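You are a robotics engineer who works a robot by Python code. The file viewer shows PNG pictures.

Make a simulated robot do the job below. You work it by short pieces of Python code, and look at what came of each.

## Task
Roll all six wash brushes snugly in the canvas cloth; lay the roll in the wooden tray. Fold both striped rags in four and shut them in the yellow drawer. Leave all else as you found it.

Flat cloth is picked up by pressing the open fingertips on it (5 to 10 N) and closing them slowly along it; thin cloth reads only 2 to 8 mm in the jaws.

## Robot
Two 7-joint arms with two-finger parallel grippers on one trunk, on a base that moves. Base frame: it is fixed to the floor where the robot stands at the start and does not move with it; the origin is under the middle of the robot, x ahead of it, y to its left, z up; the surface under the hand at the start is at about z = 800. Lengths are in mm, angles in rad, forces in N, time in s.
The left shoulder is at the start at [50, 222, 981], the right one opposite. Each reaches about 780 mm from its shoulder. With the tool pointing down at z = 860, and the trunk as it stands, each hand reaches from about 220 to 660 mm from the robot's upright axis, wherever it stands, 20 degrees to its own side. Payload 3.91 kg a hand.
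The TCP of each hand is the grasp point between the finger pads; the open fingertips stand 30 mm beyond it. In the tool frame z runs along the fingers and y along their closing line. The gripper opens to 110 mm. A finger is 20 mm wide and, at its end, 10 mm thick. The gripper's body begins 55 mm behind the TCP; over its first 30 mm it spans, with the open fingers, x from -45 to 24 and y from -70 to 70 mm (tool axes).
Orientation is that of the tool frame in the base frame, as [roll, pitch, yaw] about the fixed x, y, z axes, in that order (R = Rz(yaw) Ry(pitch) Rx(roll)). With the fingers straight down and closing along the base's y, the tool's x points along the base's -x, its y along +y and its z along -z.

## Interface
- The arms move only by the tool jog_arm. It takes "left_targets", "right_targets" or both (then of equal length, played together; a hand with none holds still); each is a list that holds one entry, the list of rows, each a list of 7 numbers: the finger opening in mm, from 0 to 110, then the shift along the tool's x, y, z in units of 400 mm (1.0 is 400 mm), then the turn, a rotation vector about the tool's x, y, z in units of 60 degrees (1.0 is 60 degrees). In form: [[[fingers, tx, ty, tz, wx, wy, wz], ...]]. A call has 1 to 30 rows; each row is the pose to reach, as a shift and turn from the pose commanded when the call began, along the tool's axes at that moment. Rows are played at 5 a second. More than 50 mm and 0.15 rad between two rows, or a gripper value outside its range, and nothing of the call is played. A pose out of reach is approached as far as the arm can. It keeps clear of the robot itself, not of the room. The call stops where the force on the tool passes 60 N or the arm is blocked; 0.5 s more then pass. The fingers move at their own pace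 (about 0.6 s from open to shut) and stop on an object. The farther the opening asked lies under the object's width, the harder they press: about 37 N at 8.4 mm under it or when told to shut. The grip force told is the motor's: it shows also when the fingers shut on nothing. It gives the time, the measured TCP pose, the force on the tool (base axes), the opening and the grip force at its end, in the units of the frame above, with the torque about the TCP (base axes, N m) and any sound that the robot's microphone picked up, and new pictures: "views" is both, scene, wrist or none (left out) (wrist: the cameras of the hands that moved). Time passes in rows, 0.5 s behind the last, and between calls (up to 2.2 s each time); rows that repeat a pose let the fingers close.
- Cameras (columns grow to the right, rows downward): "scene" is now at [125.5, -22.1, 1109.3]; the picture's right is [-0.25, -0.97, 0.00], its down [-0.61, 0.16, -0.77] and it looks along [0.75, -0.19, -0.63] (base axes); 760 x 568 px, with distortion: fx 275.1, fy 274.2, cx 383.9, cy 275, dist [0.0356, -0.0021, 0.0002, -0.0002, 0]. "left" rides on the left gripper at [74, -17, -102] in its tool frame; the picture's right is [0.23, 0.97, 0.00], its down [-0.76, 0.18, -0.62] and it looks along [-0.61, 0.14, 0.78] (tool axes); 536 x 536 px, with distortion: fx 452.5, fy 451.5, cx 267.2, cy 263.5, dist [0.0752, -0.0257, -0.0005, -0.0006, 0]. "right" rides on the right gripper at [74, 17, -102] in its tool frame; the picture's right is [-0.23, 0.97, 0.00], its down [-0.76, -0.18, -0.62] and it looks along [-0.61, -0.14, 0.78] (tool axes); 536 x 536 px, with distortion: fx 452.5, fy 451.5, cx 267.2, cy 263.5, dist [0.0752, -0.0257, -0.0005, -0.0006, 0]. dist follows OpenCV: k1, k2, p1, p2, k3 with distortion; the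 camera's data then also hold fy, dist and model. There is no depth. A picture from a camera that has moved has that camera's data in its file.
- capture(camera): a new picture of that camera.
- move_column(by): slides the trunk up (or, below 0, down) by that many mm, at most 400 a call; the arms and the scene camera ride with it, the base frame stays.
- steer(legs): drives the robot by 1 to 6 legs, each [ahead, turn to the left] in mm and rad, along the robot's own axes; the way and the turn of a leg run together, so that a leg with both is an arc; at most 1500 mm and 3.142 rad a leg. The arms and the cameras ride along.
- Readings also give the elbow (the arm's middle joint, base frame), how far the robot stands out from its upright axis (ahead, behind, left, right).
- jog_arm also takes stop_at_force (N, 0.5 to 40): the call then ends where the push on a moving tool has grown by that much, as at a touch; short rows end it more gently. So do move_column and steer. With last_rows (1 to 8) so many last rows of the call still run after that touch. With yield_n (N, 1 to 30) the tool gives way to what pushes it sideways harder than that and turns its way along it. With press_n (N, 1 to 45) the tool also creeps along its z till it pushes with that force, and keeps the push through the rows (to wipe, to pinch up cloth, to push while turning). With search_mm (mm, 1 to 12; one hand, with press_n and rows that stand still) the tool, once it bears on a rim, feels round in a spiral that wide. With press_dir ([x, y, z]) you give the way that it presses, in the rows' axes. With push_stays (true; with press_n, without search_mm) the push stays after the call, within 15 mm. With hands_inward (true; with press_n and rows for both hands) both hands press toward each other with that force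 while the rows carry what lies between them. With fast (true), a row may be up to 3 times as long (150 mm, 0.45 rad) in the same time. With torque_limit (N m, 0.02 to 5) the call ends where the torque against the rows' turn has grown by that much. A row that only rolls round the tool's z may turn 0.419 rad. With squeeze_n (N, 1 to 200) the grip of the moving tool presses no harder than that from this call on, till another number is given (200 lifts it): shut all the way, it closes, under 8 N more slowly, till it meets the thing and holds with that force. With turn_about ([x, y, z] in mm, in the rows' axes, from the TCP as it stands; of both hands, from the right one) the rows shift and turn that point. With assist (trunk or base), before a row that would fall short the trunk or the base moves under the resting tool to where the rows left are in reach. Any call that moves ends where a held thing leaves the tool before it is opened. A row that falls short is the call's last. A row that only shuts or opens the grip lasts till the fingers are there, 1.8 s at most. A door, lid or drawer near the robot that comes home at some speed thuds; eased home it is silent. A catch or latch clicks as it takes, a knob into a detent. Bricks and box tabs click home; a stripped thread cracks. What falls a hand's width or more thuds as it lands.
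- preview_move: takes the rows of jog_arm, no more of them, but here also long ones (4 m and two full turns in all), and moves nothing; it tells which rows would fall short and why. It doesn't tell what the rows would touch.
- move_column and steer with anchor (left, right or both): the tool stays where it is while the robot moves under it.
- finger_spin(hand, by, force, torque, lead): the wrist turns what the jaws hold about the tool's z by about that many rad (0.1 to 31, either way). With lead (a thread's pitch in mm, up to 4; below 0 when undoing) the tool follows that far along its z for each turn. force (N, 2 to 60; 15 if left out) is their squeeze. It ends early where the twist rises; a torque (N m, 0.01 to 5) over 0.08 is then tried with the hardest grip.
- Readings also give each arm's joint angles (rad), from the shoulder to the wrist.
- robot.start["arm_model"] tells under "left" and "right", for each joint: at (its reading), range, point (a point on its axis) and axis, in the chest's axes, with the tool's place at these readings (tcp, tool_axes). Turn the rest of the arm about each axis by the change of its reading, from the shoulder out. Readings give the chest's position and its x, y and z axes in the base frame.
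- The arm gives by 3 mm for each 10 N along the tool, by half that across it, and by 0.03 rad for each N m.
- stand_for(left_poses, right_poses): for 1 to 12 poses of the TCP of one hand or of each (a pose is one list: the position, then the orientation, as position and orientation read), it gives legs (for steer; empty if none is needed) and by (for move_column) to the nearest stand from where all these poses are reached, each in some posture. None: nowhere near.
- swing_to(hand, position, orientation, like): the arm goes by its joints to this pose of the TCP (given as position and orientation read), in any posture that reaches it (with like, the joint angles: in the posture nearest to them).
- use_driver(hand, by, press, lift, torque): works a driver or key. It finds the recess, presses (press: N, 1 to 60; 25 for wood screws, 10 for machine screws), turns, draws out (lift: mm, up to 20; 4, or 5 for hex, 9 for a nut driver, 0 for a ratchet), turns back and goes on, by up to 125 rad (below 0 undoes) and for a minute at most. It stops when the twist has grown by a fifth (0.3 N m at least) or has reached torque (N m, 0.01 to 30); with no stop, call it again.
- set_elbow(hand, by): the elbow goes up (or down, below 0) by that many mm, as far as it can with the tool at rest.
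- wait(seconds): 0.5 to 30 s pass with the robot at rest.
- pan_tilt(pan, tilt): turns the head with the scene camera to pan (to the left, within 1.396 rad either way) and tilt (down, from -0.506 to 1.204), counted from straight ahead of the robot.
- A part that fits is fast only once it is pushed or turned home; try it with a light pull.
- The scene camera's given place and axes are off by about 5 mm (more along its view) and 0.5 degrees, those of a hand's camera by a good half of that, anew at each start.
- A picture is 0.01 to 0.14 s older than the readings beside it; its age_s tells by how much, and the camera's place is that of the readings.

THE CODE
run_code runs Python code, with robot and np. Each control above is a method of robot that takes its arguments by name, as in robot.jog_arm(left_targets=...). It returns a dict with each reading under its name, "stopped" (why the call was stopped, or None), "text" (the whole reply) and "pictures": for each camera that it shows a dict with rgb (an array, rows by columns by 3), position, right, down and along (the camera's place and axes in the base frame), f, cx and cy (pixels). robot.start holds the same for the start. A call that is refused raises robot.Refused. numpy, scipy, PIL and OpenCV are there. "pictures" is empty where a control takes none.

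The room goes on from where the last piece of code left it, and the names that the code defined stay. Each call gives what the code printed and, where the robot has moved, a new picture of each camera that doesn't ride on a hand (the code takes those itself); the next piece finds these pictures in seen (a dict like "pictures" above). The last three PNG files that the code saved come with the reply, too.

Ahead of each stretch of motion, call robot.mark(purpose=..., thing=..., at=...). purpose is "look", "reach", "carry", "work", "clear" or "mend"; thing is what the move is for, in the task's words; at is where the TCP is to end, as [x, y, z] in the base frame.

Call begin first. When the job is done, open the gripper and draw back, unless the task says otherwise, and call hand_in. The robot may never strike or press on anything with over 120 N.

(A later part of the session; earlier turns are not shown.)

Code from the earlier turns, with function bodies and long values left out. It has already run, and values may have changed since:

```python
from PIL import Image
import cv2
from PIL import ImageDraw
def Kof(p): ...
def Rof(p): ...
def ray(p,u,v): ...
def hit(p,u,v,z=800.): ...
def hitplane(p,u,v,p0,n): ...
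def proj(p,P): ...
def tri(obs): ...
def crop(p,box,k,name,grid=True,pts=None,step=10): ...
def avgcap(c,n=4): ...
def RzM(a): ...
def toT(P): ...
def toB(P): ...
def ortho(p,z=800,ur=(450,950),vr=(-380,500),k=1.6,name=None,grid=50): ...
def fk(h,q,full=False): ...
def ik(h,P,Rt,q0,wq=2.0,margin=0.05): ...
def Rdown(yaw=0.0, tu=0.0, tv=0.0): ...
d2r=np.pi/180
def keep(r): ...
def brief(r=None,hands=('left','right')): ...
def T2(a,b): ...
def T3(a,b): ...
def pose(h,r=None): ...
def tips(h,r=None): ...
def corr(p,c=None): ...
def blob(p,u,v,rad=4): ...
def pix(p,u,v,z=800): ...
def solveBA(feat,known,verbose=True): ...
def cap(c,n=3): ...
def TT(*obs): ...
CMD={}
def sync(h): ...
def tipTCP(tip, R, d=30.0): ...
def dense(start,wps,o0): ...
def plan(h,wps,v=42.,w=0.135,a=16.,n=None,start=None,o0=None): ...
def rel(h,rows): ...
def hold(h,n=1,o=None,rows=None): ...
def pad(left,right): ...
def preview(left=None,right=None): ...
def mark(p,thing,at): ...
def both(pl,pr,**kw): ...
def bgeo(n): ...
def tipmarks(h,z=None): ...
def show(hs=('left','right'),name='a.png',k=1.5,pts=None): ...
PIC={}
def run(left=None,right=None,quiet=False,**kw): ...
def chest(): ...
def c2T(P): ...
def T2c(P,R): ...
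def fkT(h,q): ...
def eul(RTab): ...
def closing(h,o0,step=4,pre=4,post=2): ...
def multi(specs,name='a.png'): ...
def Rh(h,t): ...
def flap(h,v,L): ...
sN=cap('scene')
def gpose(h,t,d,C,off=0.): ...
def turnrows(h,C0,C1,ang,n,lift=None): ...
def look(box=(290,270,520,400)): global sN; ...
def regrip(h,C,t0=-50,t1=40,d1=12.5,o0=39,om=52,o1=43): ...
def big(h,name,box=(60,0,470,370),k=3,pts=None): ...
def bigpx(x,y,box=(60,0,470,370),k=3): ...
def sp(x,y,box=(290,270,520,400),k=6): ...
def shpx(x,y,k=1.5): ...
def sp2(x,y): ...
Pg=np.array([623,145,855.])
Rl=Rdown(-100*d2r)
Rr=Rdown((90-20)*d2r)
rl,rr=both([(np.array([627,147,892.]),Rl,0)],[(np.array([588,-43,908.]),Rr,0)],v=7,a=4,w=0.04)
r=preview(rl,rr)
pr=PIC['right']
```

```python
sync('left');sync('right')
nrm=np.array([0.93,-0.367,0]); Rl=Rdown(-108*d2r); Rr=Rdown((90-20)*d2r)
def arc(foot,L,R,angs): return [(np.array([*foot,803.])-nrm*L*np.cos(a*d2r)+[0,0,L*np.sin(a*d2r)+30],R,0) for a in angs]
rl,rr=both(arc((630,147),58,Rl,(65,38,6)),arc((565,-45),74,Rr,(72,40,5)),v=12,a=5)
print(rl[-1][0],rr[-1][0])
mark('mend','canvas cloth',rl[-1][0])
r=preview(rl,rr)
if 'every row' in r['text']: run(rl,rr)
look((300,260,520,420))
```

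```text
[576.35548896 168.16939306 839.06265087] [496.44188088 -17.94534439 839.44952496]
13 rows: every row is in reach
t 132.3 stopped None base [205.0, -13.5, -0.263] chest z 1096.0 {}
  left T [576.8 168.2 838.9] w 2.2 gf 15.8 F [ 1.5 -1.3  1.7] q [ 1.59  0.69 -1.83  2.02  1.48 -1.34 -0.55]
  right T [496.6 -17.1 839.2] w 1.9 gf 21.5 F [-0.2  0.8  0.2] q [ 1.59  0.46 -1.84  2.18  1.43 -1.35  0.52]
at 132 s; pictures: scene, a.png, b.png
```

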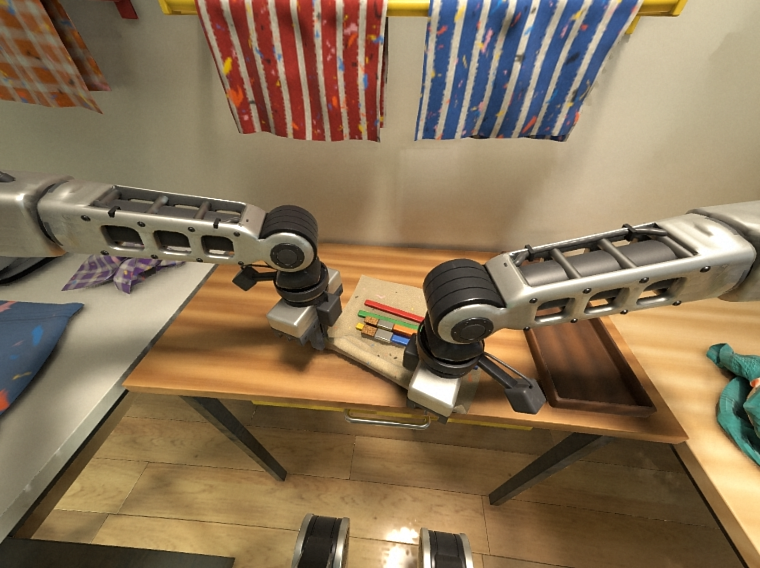

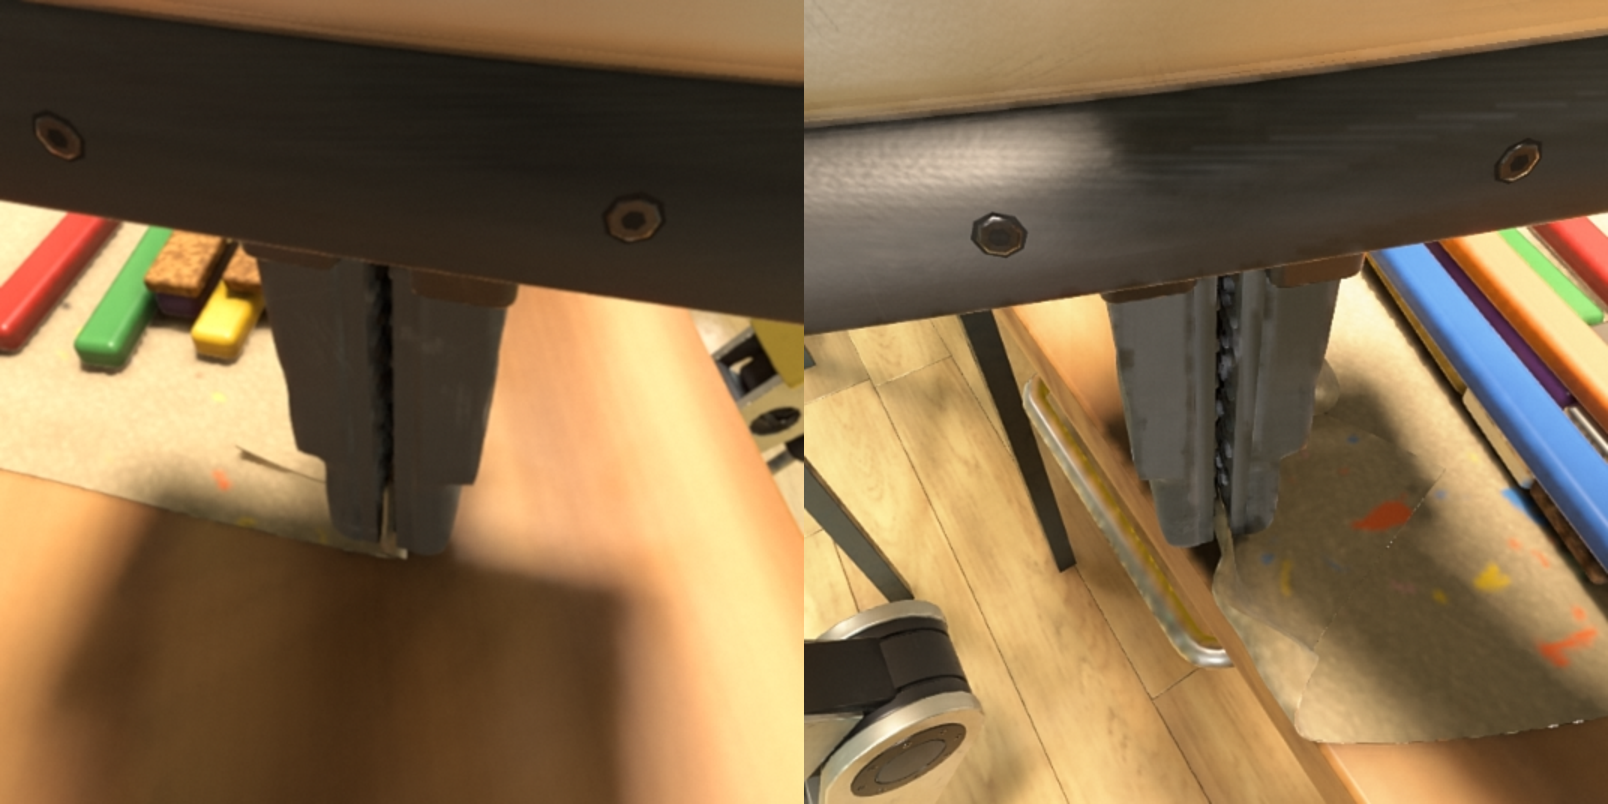

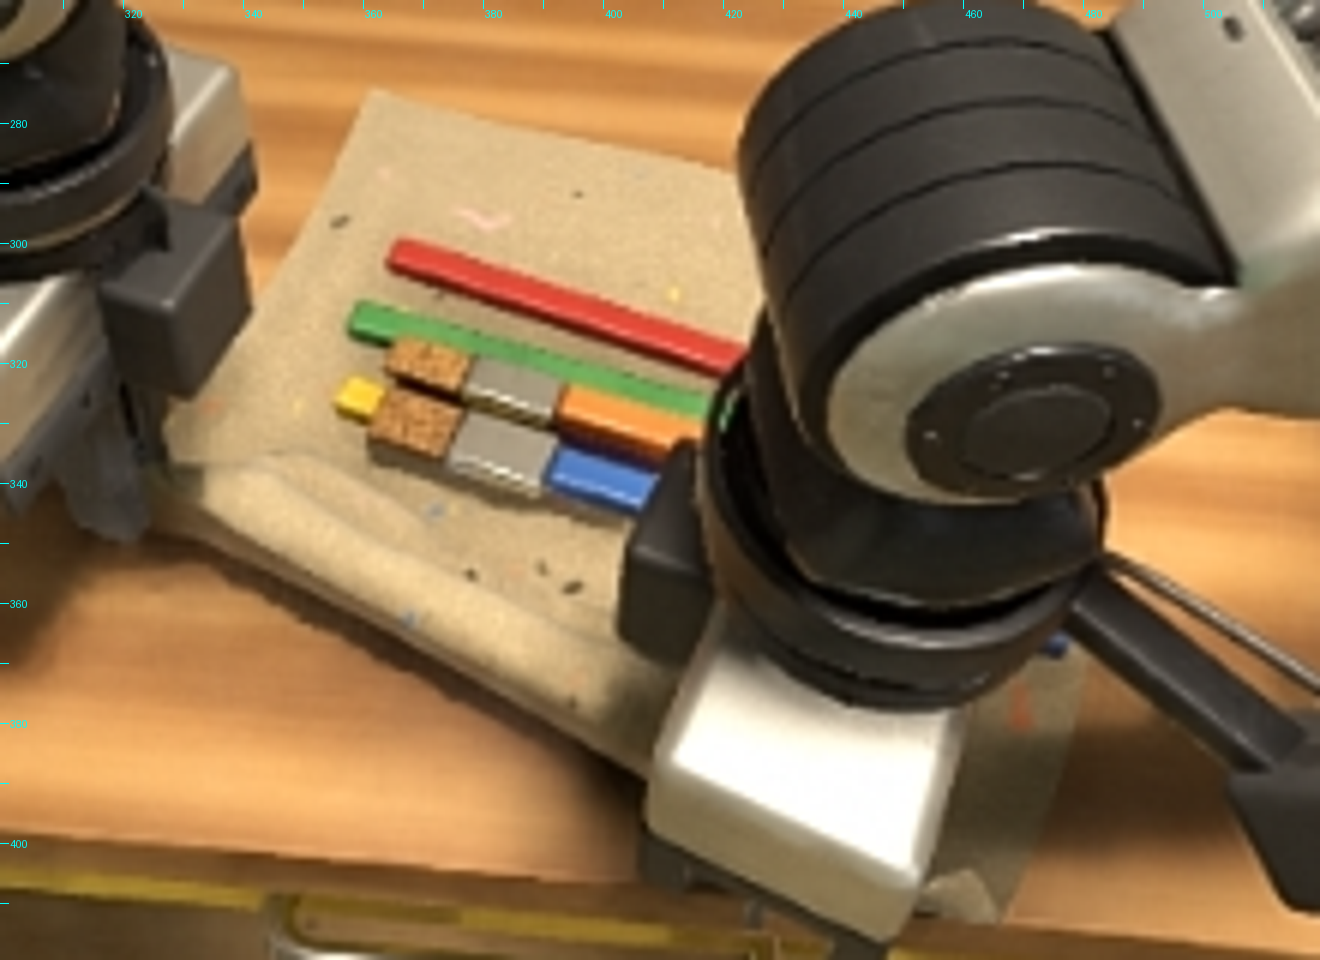

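```python
sync('left');sync('right')
mark('mend','wash brushes',(650,120,900))
(Pl,Rl),(Pr,Rr)=CMD['left'],CMD['right']
rl=[(Pl,Rl,16)]*2+plan('left',[(Pl+[2,0,25],Rl,24),(np.array([640,150,905.]),Rdown(-106*d2r),70)],v=30)
rr=[(Pr,Rr,16)]*2+plan('right',[(Pr+[2,0,25],Rr,24),(np.array([590,-150,905.]),Rdown((90-17)*d2r),60)],v=30)
r=preview(rl,rr)
if 'every row' in r['text']: run(rl,rr)
look((300,260,520,420)); ortho(sN,809,(470,800),(-150,200),4,'c.png',grid=20);
```

```text
11 rows: every row is in reach
t 135.3 stopped None base [205.0, -13.5, -0.263] chest z 1096.4 {}
  left T [640.1 149.8 905.5] w 69.8 gf 0.0 F [-0.4  0.2 -0.3] q [ 1.7   0.57 -1.74  1.75  1.66 -1.46 -0.68]
  right T [ 590.3 -150.3  906. ] w 60.1 gf 0.1 F [-0.9 -1.3 -0.2] q [ 1.74  0.88 -1.77  2.03  1.63 -1.46 -0.14]
at 135 s; pictures: scene, a.png, b.png, c.png
```

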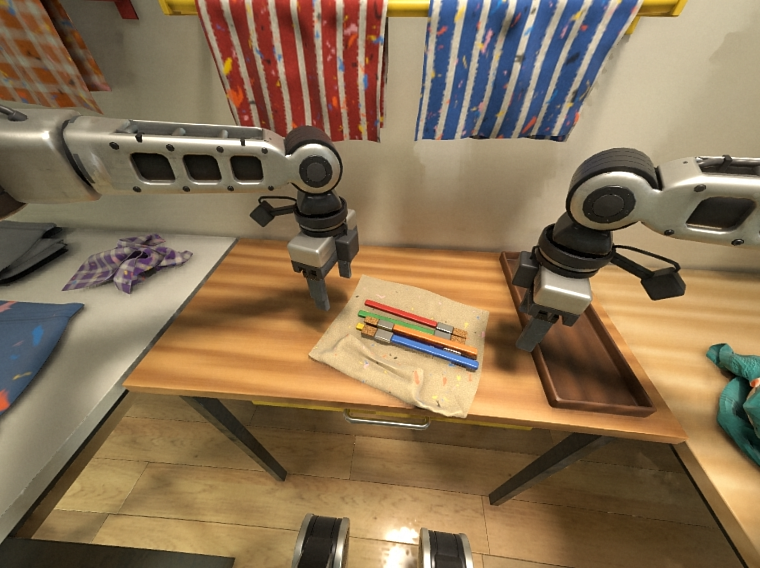

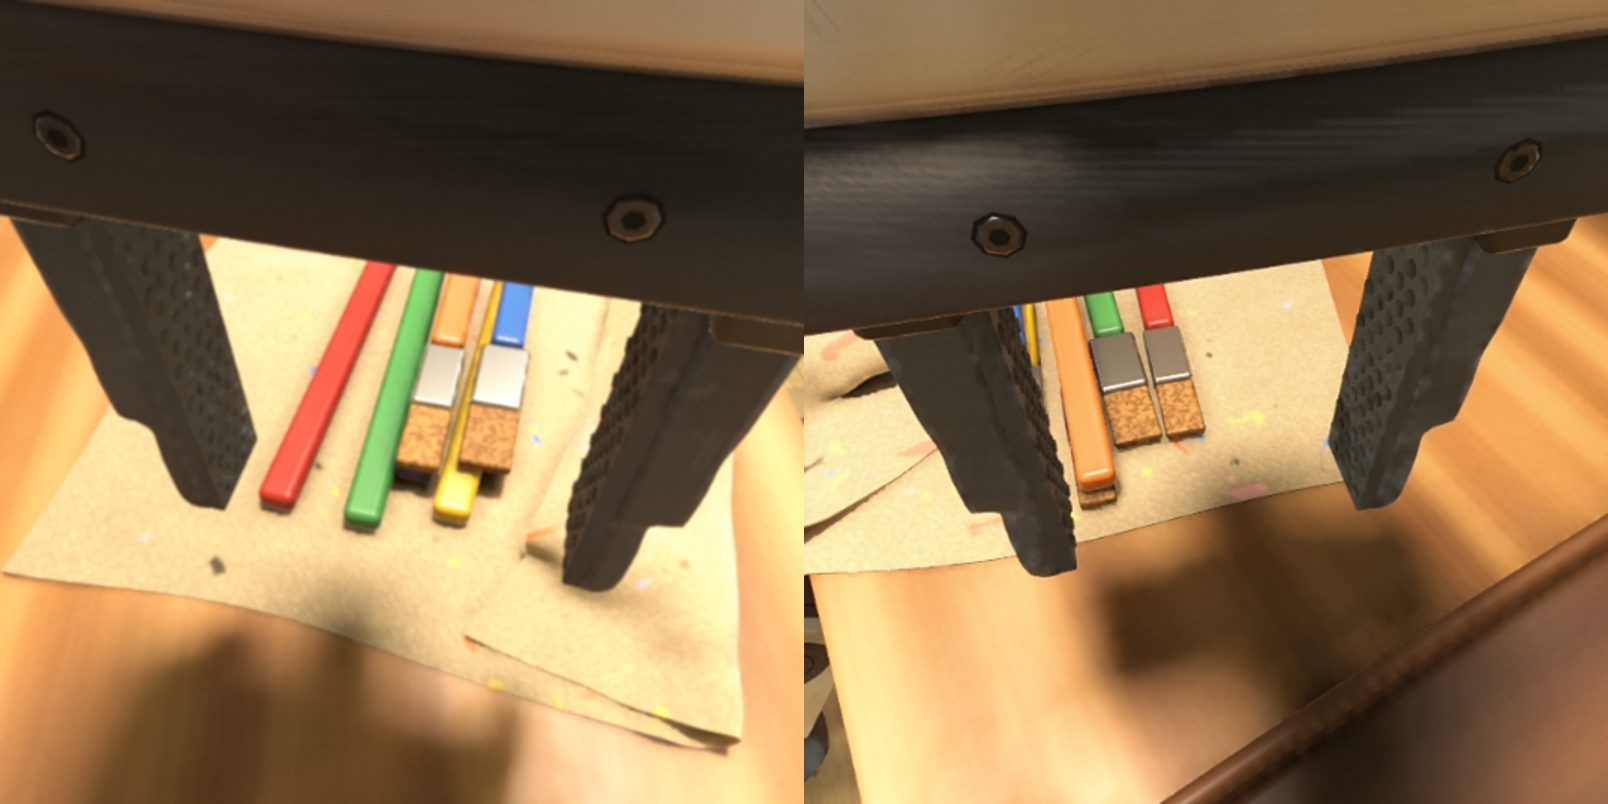

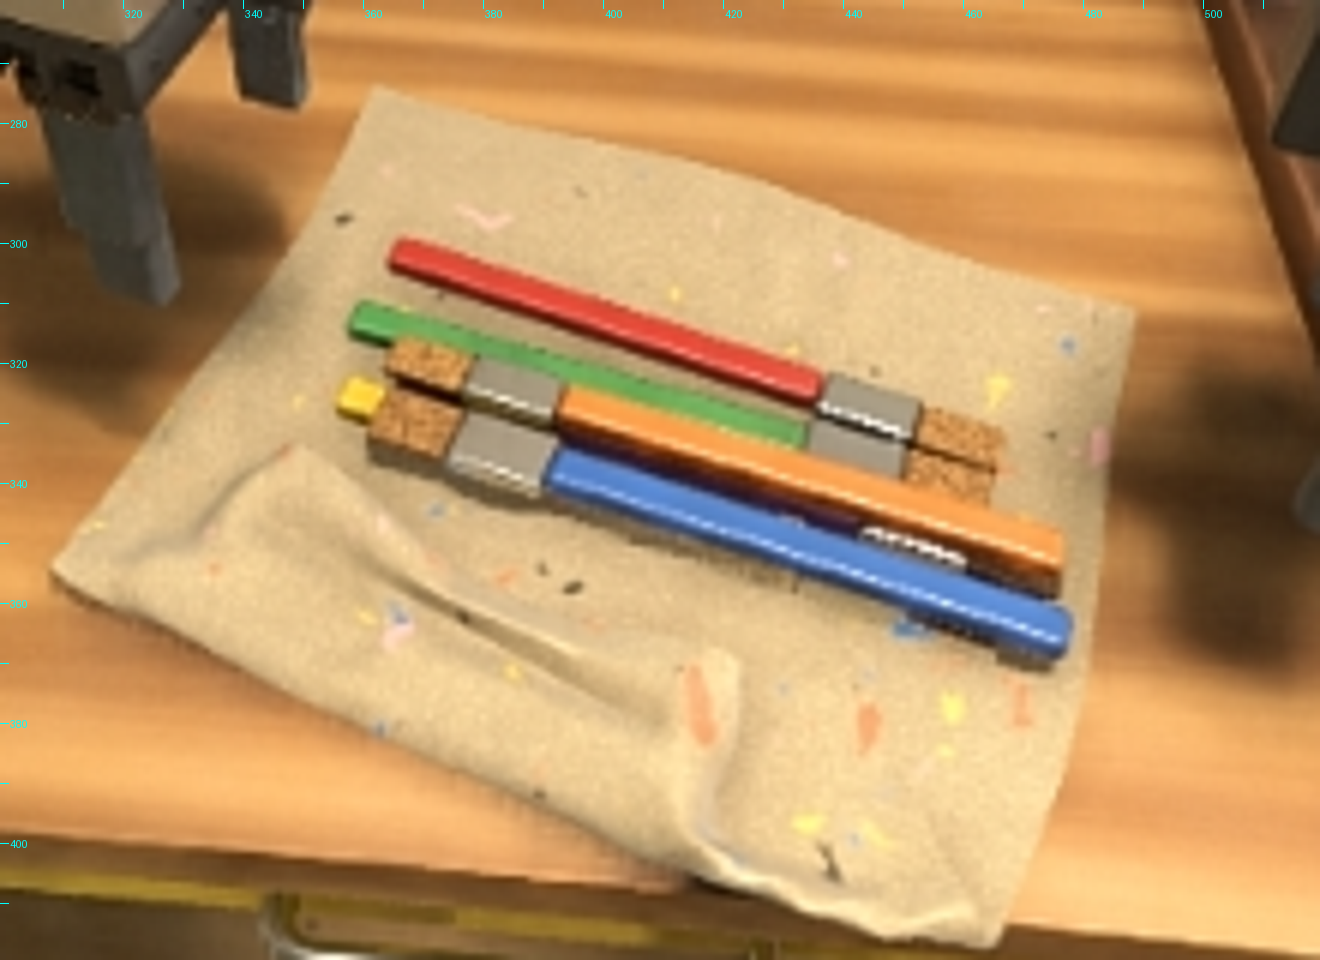

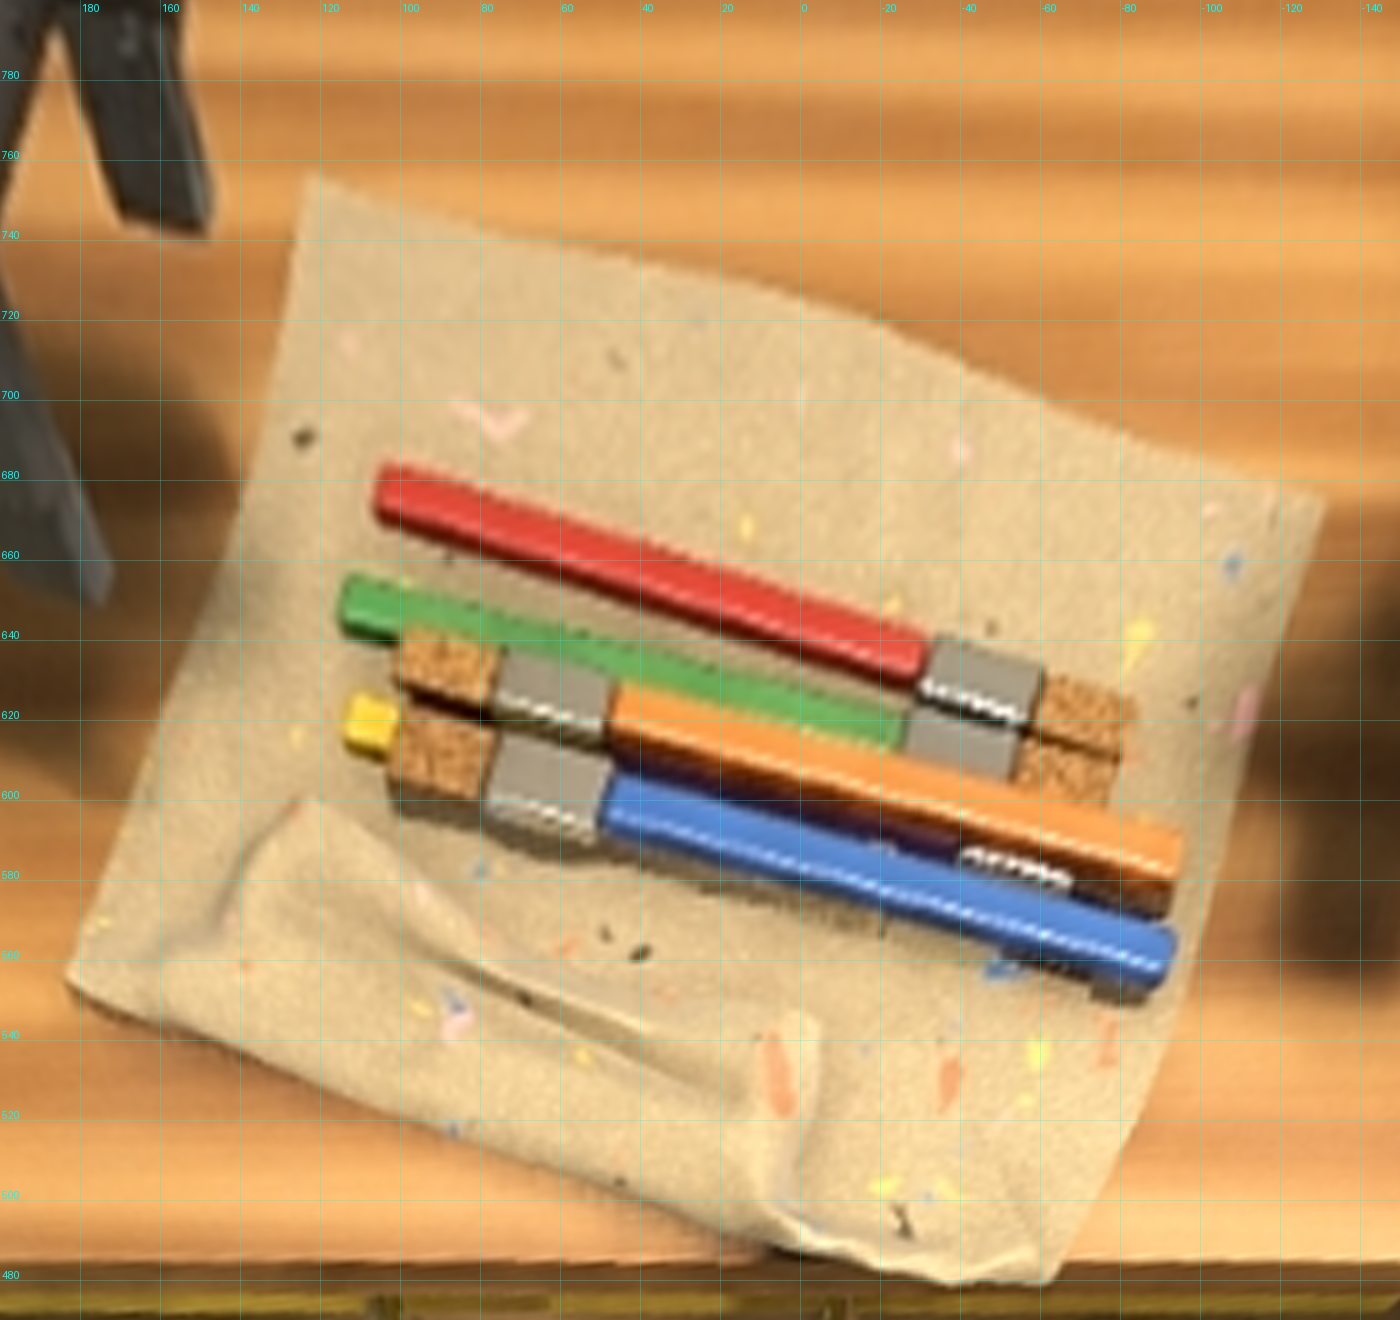

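```python
def orthoF(p,z,o,yaw,ar,br,k,name,grid=10):
    """frame at o (table coords) turned by yaw: a = far, b = left"""
    A=np.array([np.cos(yaw),np.sin(yaw)]);Bv=np.array([-np.sin(yaw),np.cos(yaw)])
    as_=np.arange(ar[1],ar[0],-1/k); bs=np.arange(br[1],br[0],-1/k); Bb,Aa=np.meshgrid(bs,as_)
    P=np.array(o)[None]+Aa.ravel()[:,None]*A+Bb.ravel()[:,None]*Bv
    uv=proj(p,toB(np.c_[P,np.full(len(P),z)])).astype(np.float32).reshape(Aa.shape+(2,))
    I=Image.fromarray(cv2.remap(p['rgb'],uv[...,0],uv[...,1],cv2.INTER_CUBIC)); d=ImageDraw.Draw(I,'RGBA')
    for a in range(int(np.ceil(ar[0]/grid))*grid,int(ar[1]),grid):
        y=(ar[1]-a)*k; d.line([(0,y),(I.width,y)],fill=(0,255,255,70)); d.text((2,y-11),str(a),fill=(0,255,255))
    for b in range(int(np.ceil(br[0]/grid))*grid,int(br[1]),grid):
        x=(br[1]-b)*k; d.line([(x,0),(x,I.height)],fill=(0,255,255,70)); d.text((x+2,2),str(b),fill=(0,255,255))
    if name: I.save(name)
    return np.array(I)
YW=-17*d2r; OC=np.array([632.,17.])
def F(a,b,z): return np.array([*(OC+a*np.array([np.cos(YW),np.sin(YW)])+b*np.array([-np.sin(YW),np.cos(YW)])),z])
orthoF(sN,801,OC,YW,(-170,125),(-150,150),4,'a.png',20)
rows=[np.hstack([orthoF(PIC['left'],z,OC,YW,(-70,40),(0,125),6,None),orthoF(PIC['right'],z,OC,YW,(-70,40),(-145,-20),6,None)]) for z in(810,818.5)]
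Image.fromarray(np.vstack(rows)).save('b.png')
```

```text
at 135 s; pictures: a.png, b.png
```

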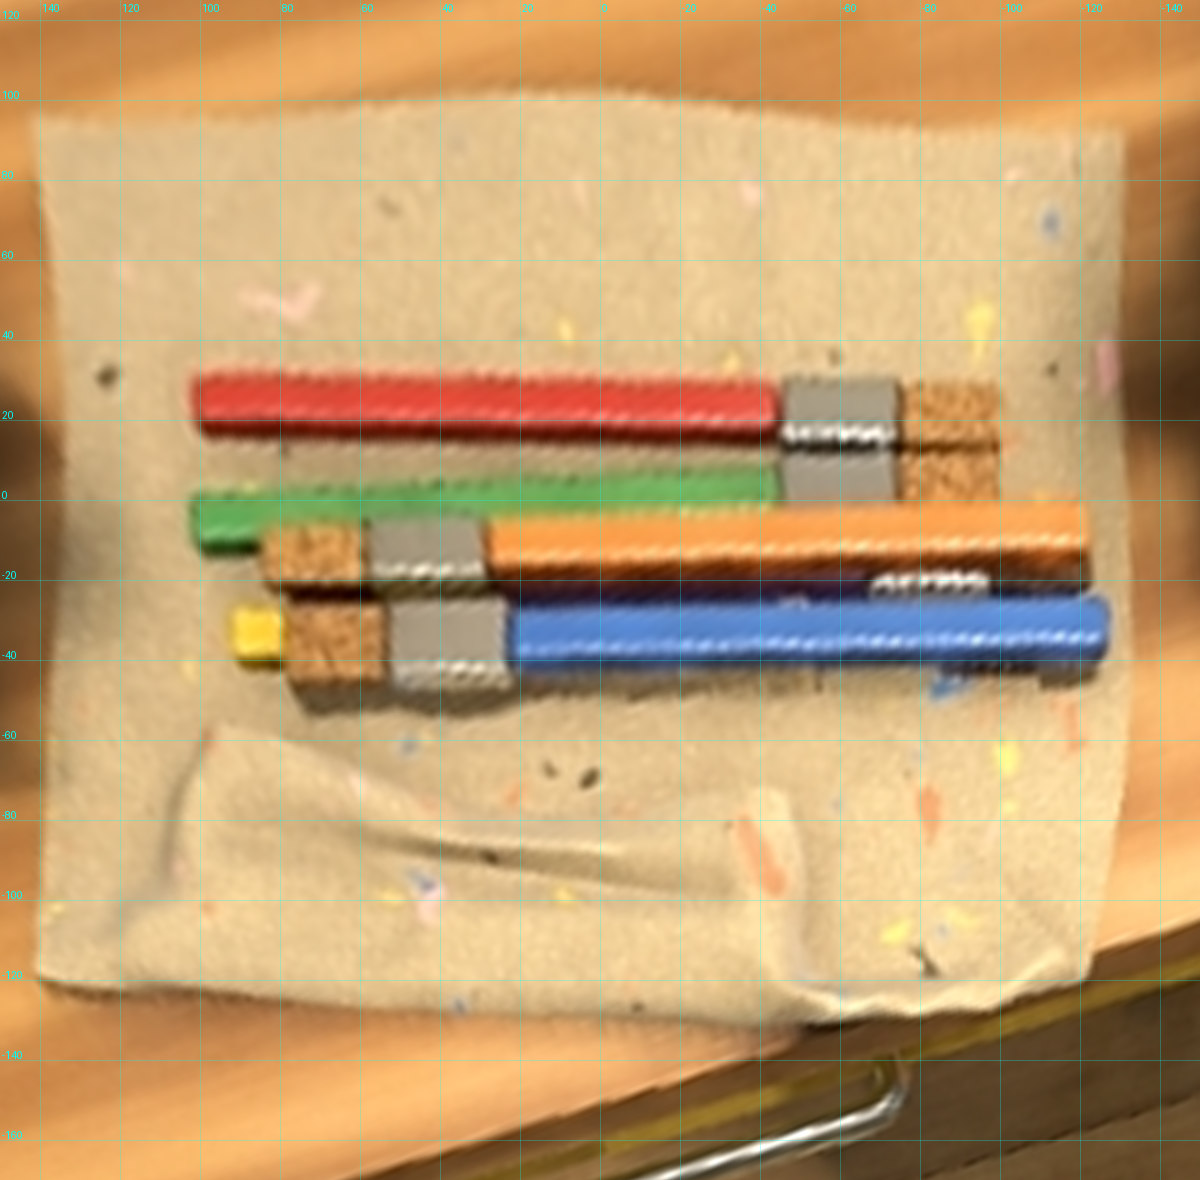

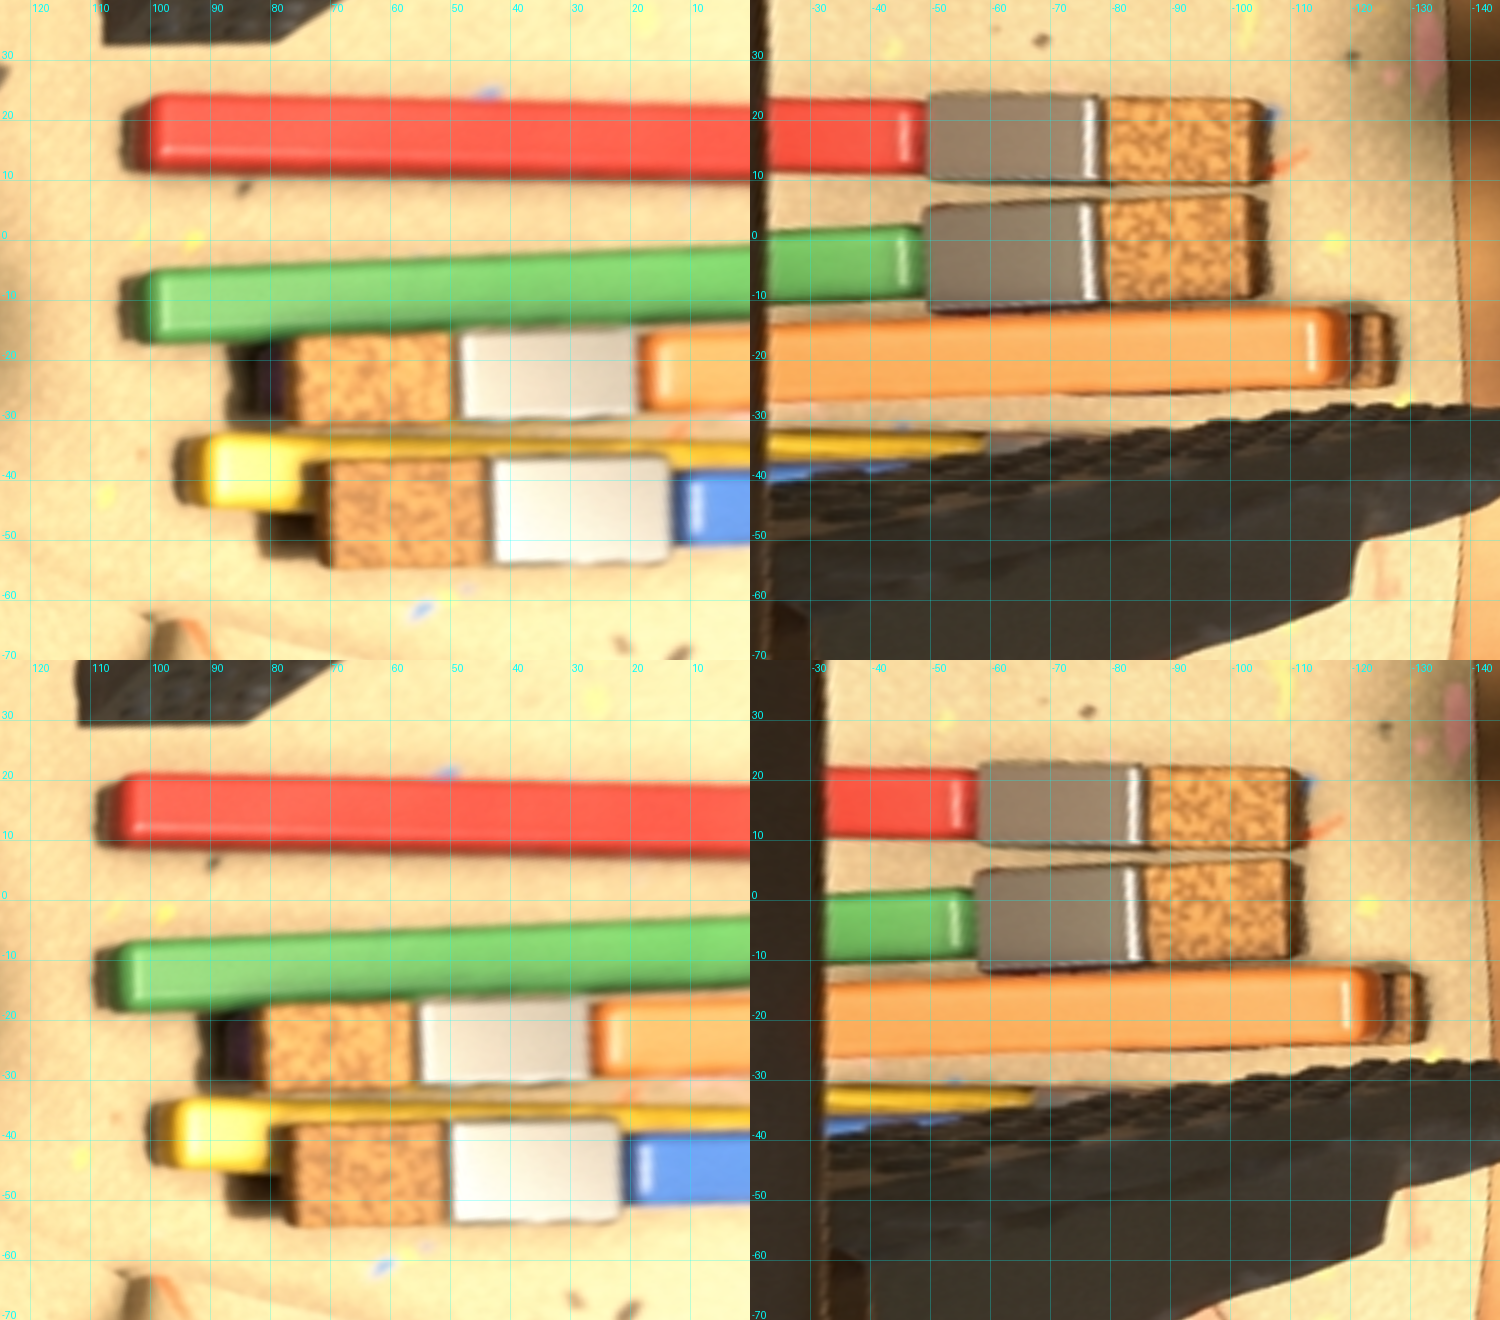

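```python
import inspect
brief()
```

```text
t 135.3 stopped None base [205.0, -13.5, -0.263] chest z 1096.4 {}
  left T [640.1 149.8 905.5] w 69.8 gf 0.0 F [-0.4  0.2 -0.3] q [ 1.7   0.57 -1.74  1.75  1.66 -1.46 -0.68]
  right T [ 590.3 -150.3  906. ] w 60.1 gf 0.1 F [-0.9 -1.3 -0.2] q [ 1.74  0.88 -1.77  2.03  1.63 -1.46 -0.14]
at 135 s; pictures: none, as the robot has not moved
```

```python
look()
Image.fromarray(sN['rgb']).resize((1520,1136),Image.BICUBIC).save('c.png')
```

```text
at 135 s; pictures: a.png, b.png, c.png
```

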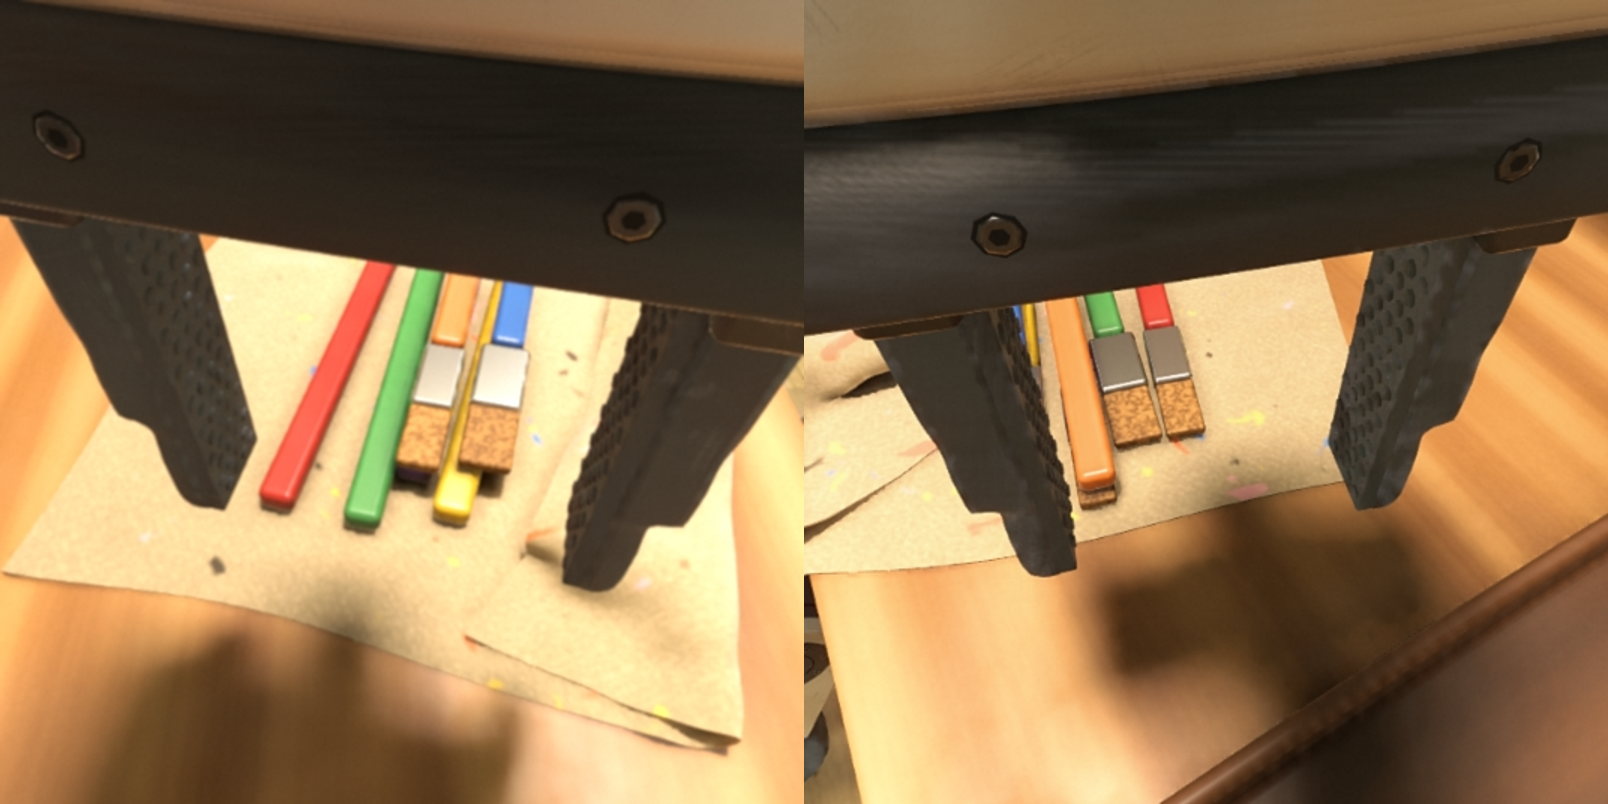

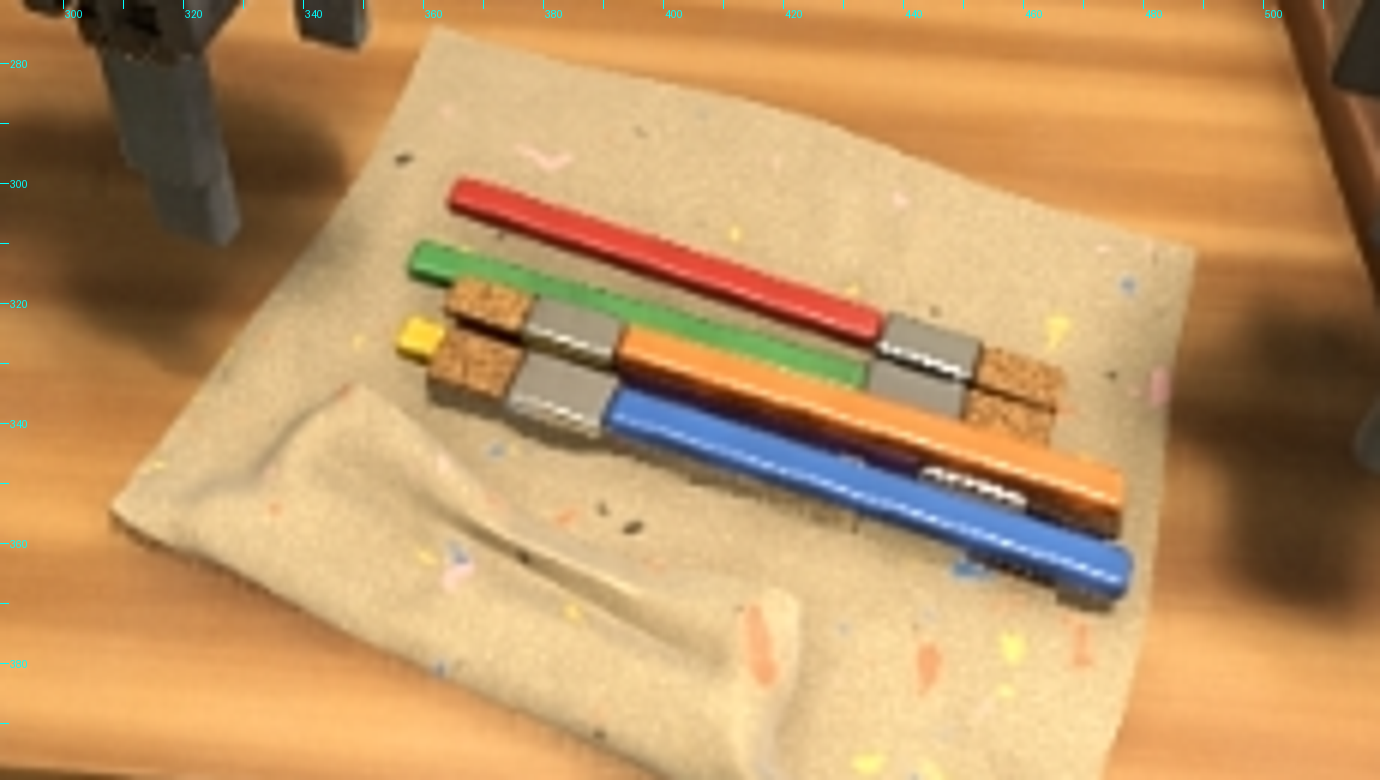

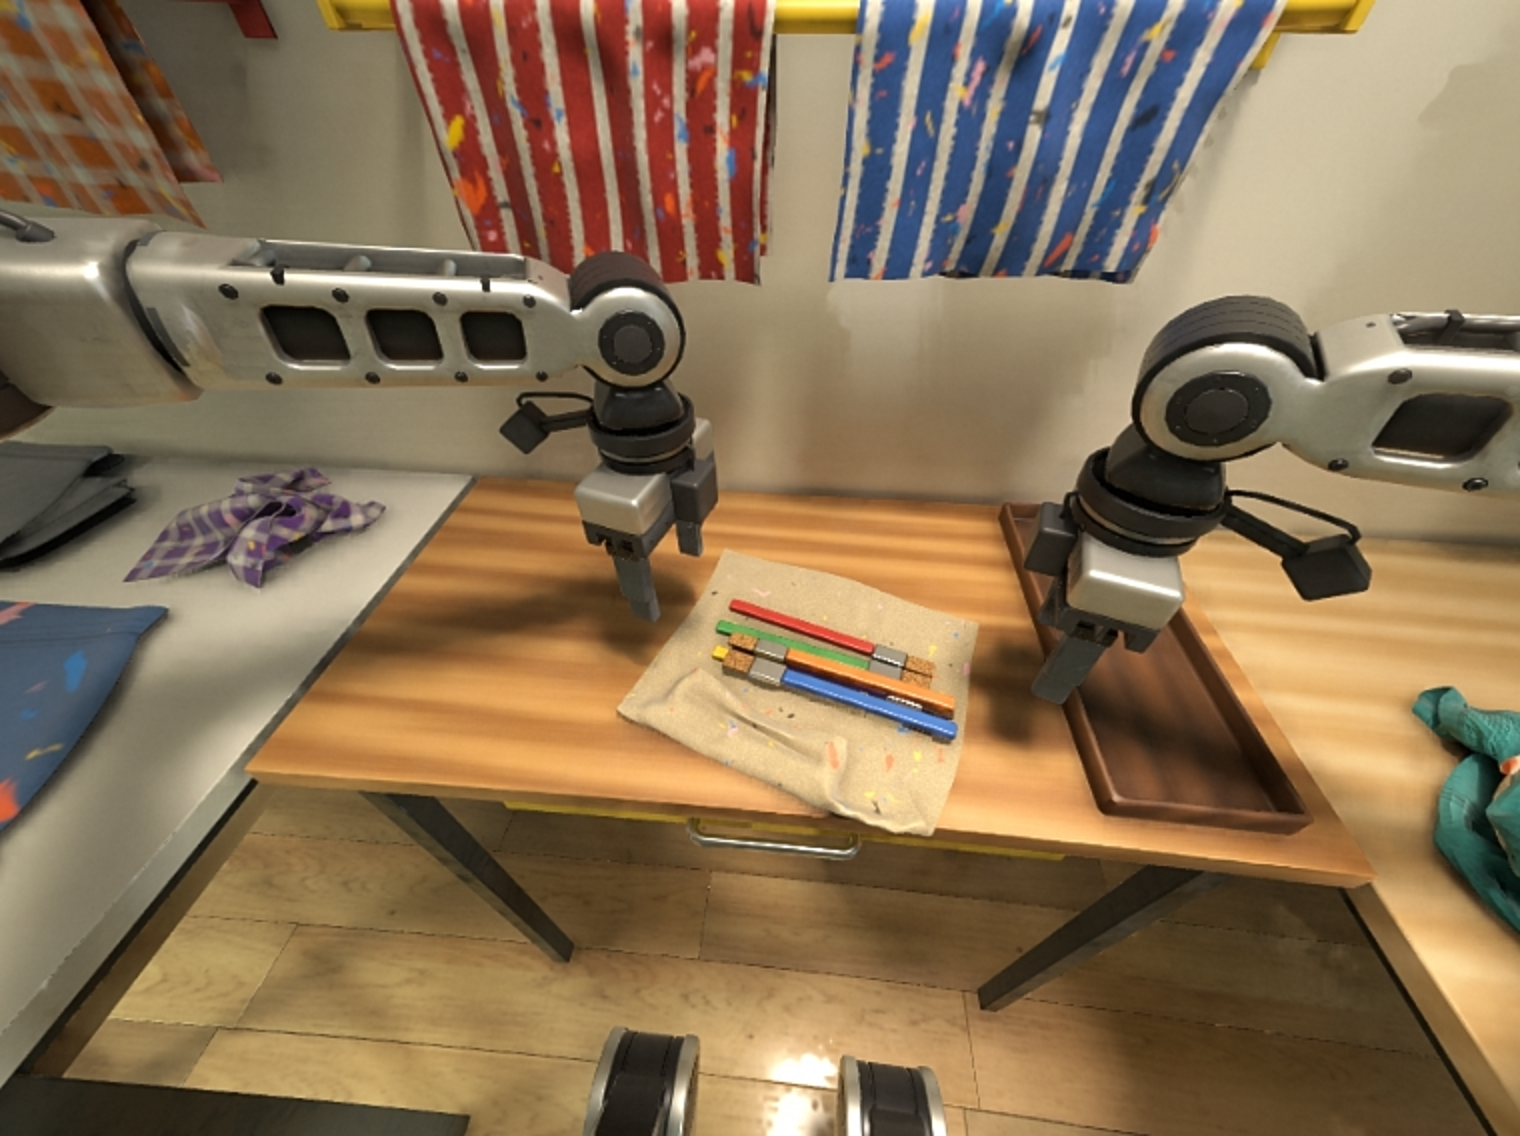

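```python
a=orthoF(sN,801.5,OC,YW,(-150,120),(-160,160),4,'a.png',grid=20)
b=orthoF(PIC['left'],810,OC,YW,(-110,110),(20,160),5,None,grid=10)
c=orthoF(PIC['right'],810,OC,YW,(-110,110),(-160,-20),5,None,grid=10)
Image.fromarray(np.hstack([b,c])).save('b.png')
orthoF(sN,810,OC,YW,(-80,50),(-140,120),6,'c.png',grid=10);
```

```text
at 135 s; pictures: a.png, b.png, c.png
```

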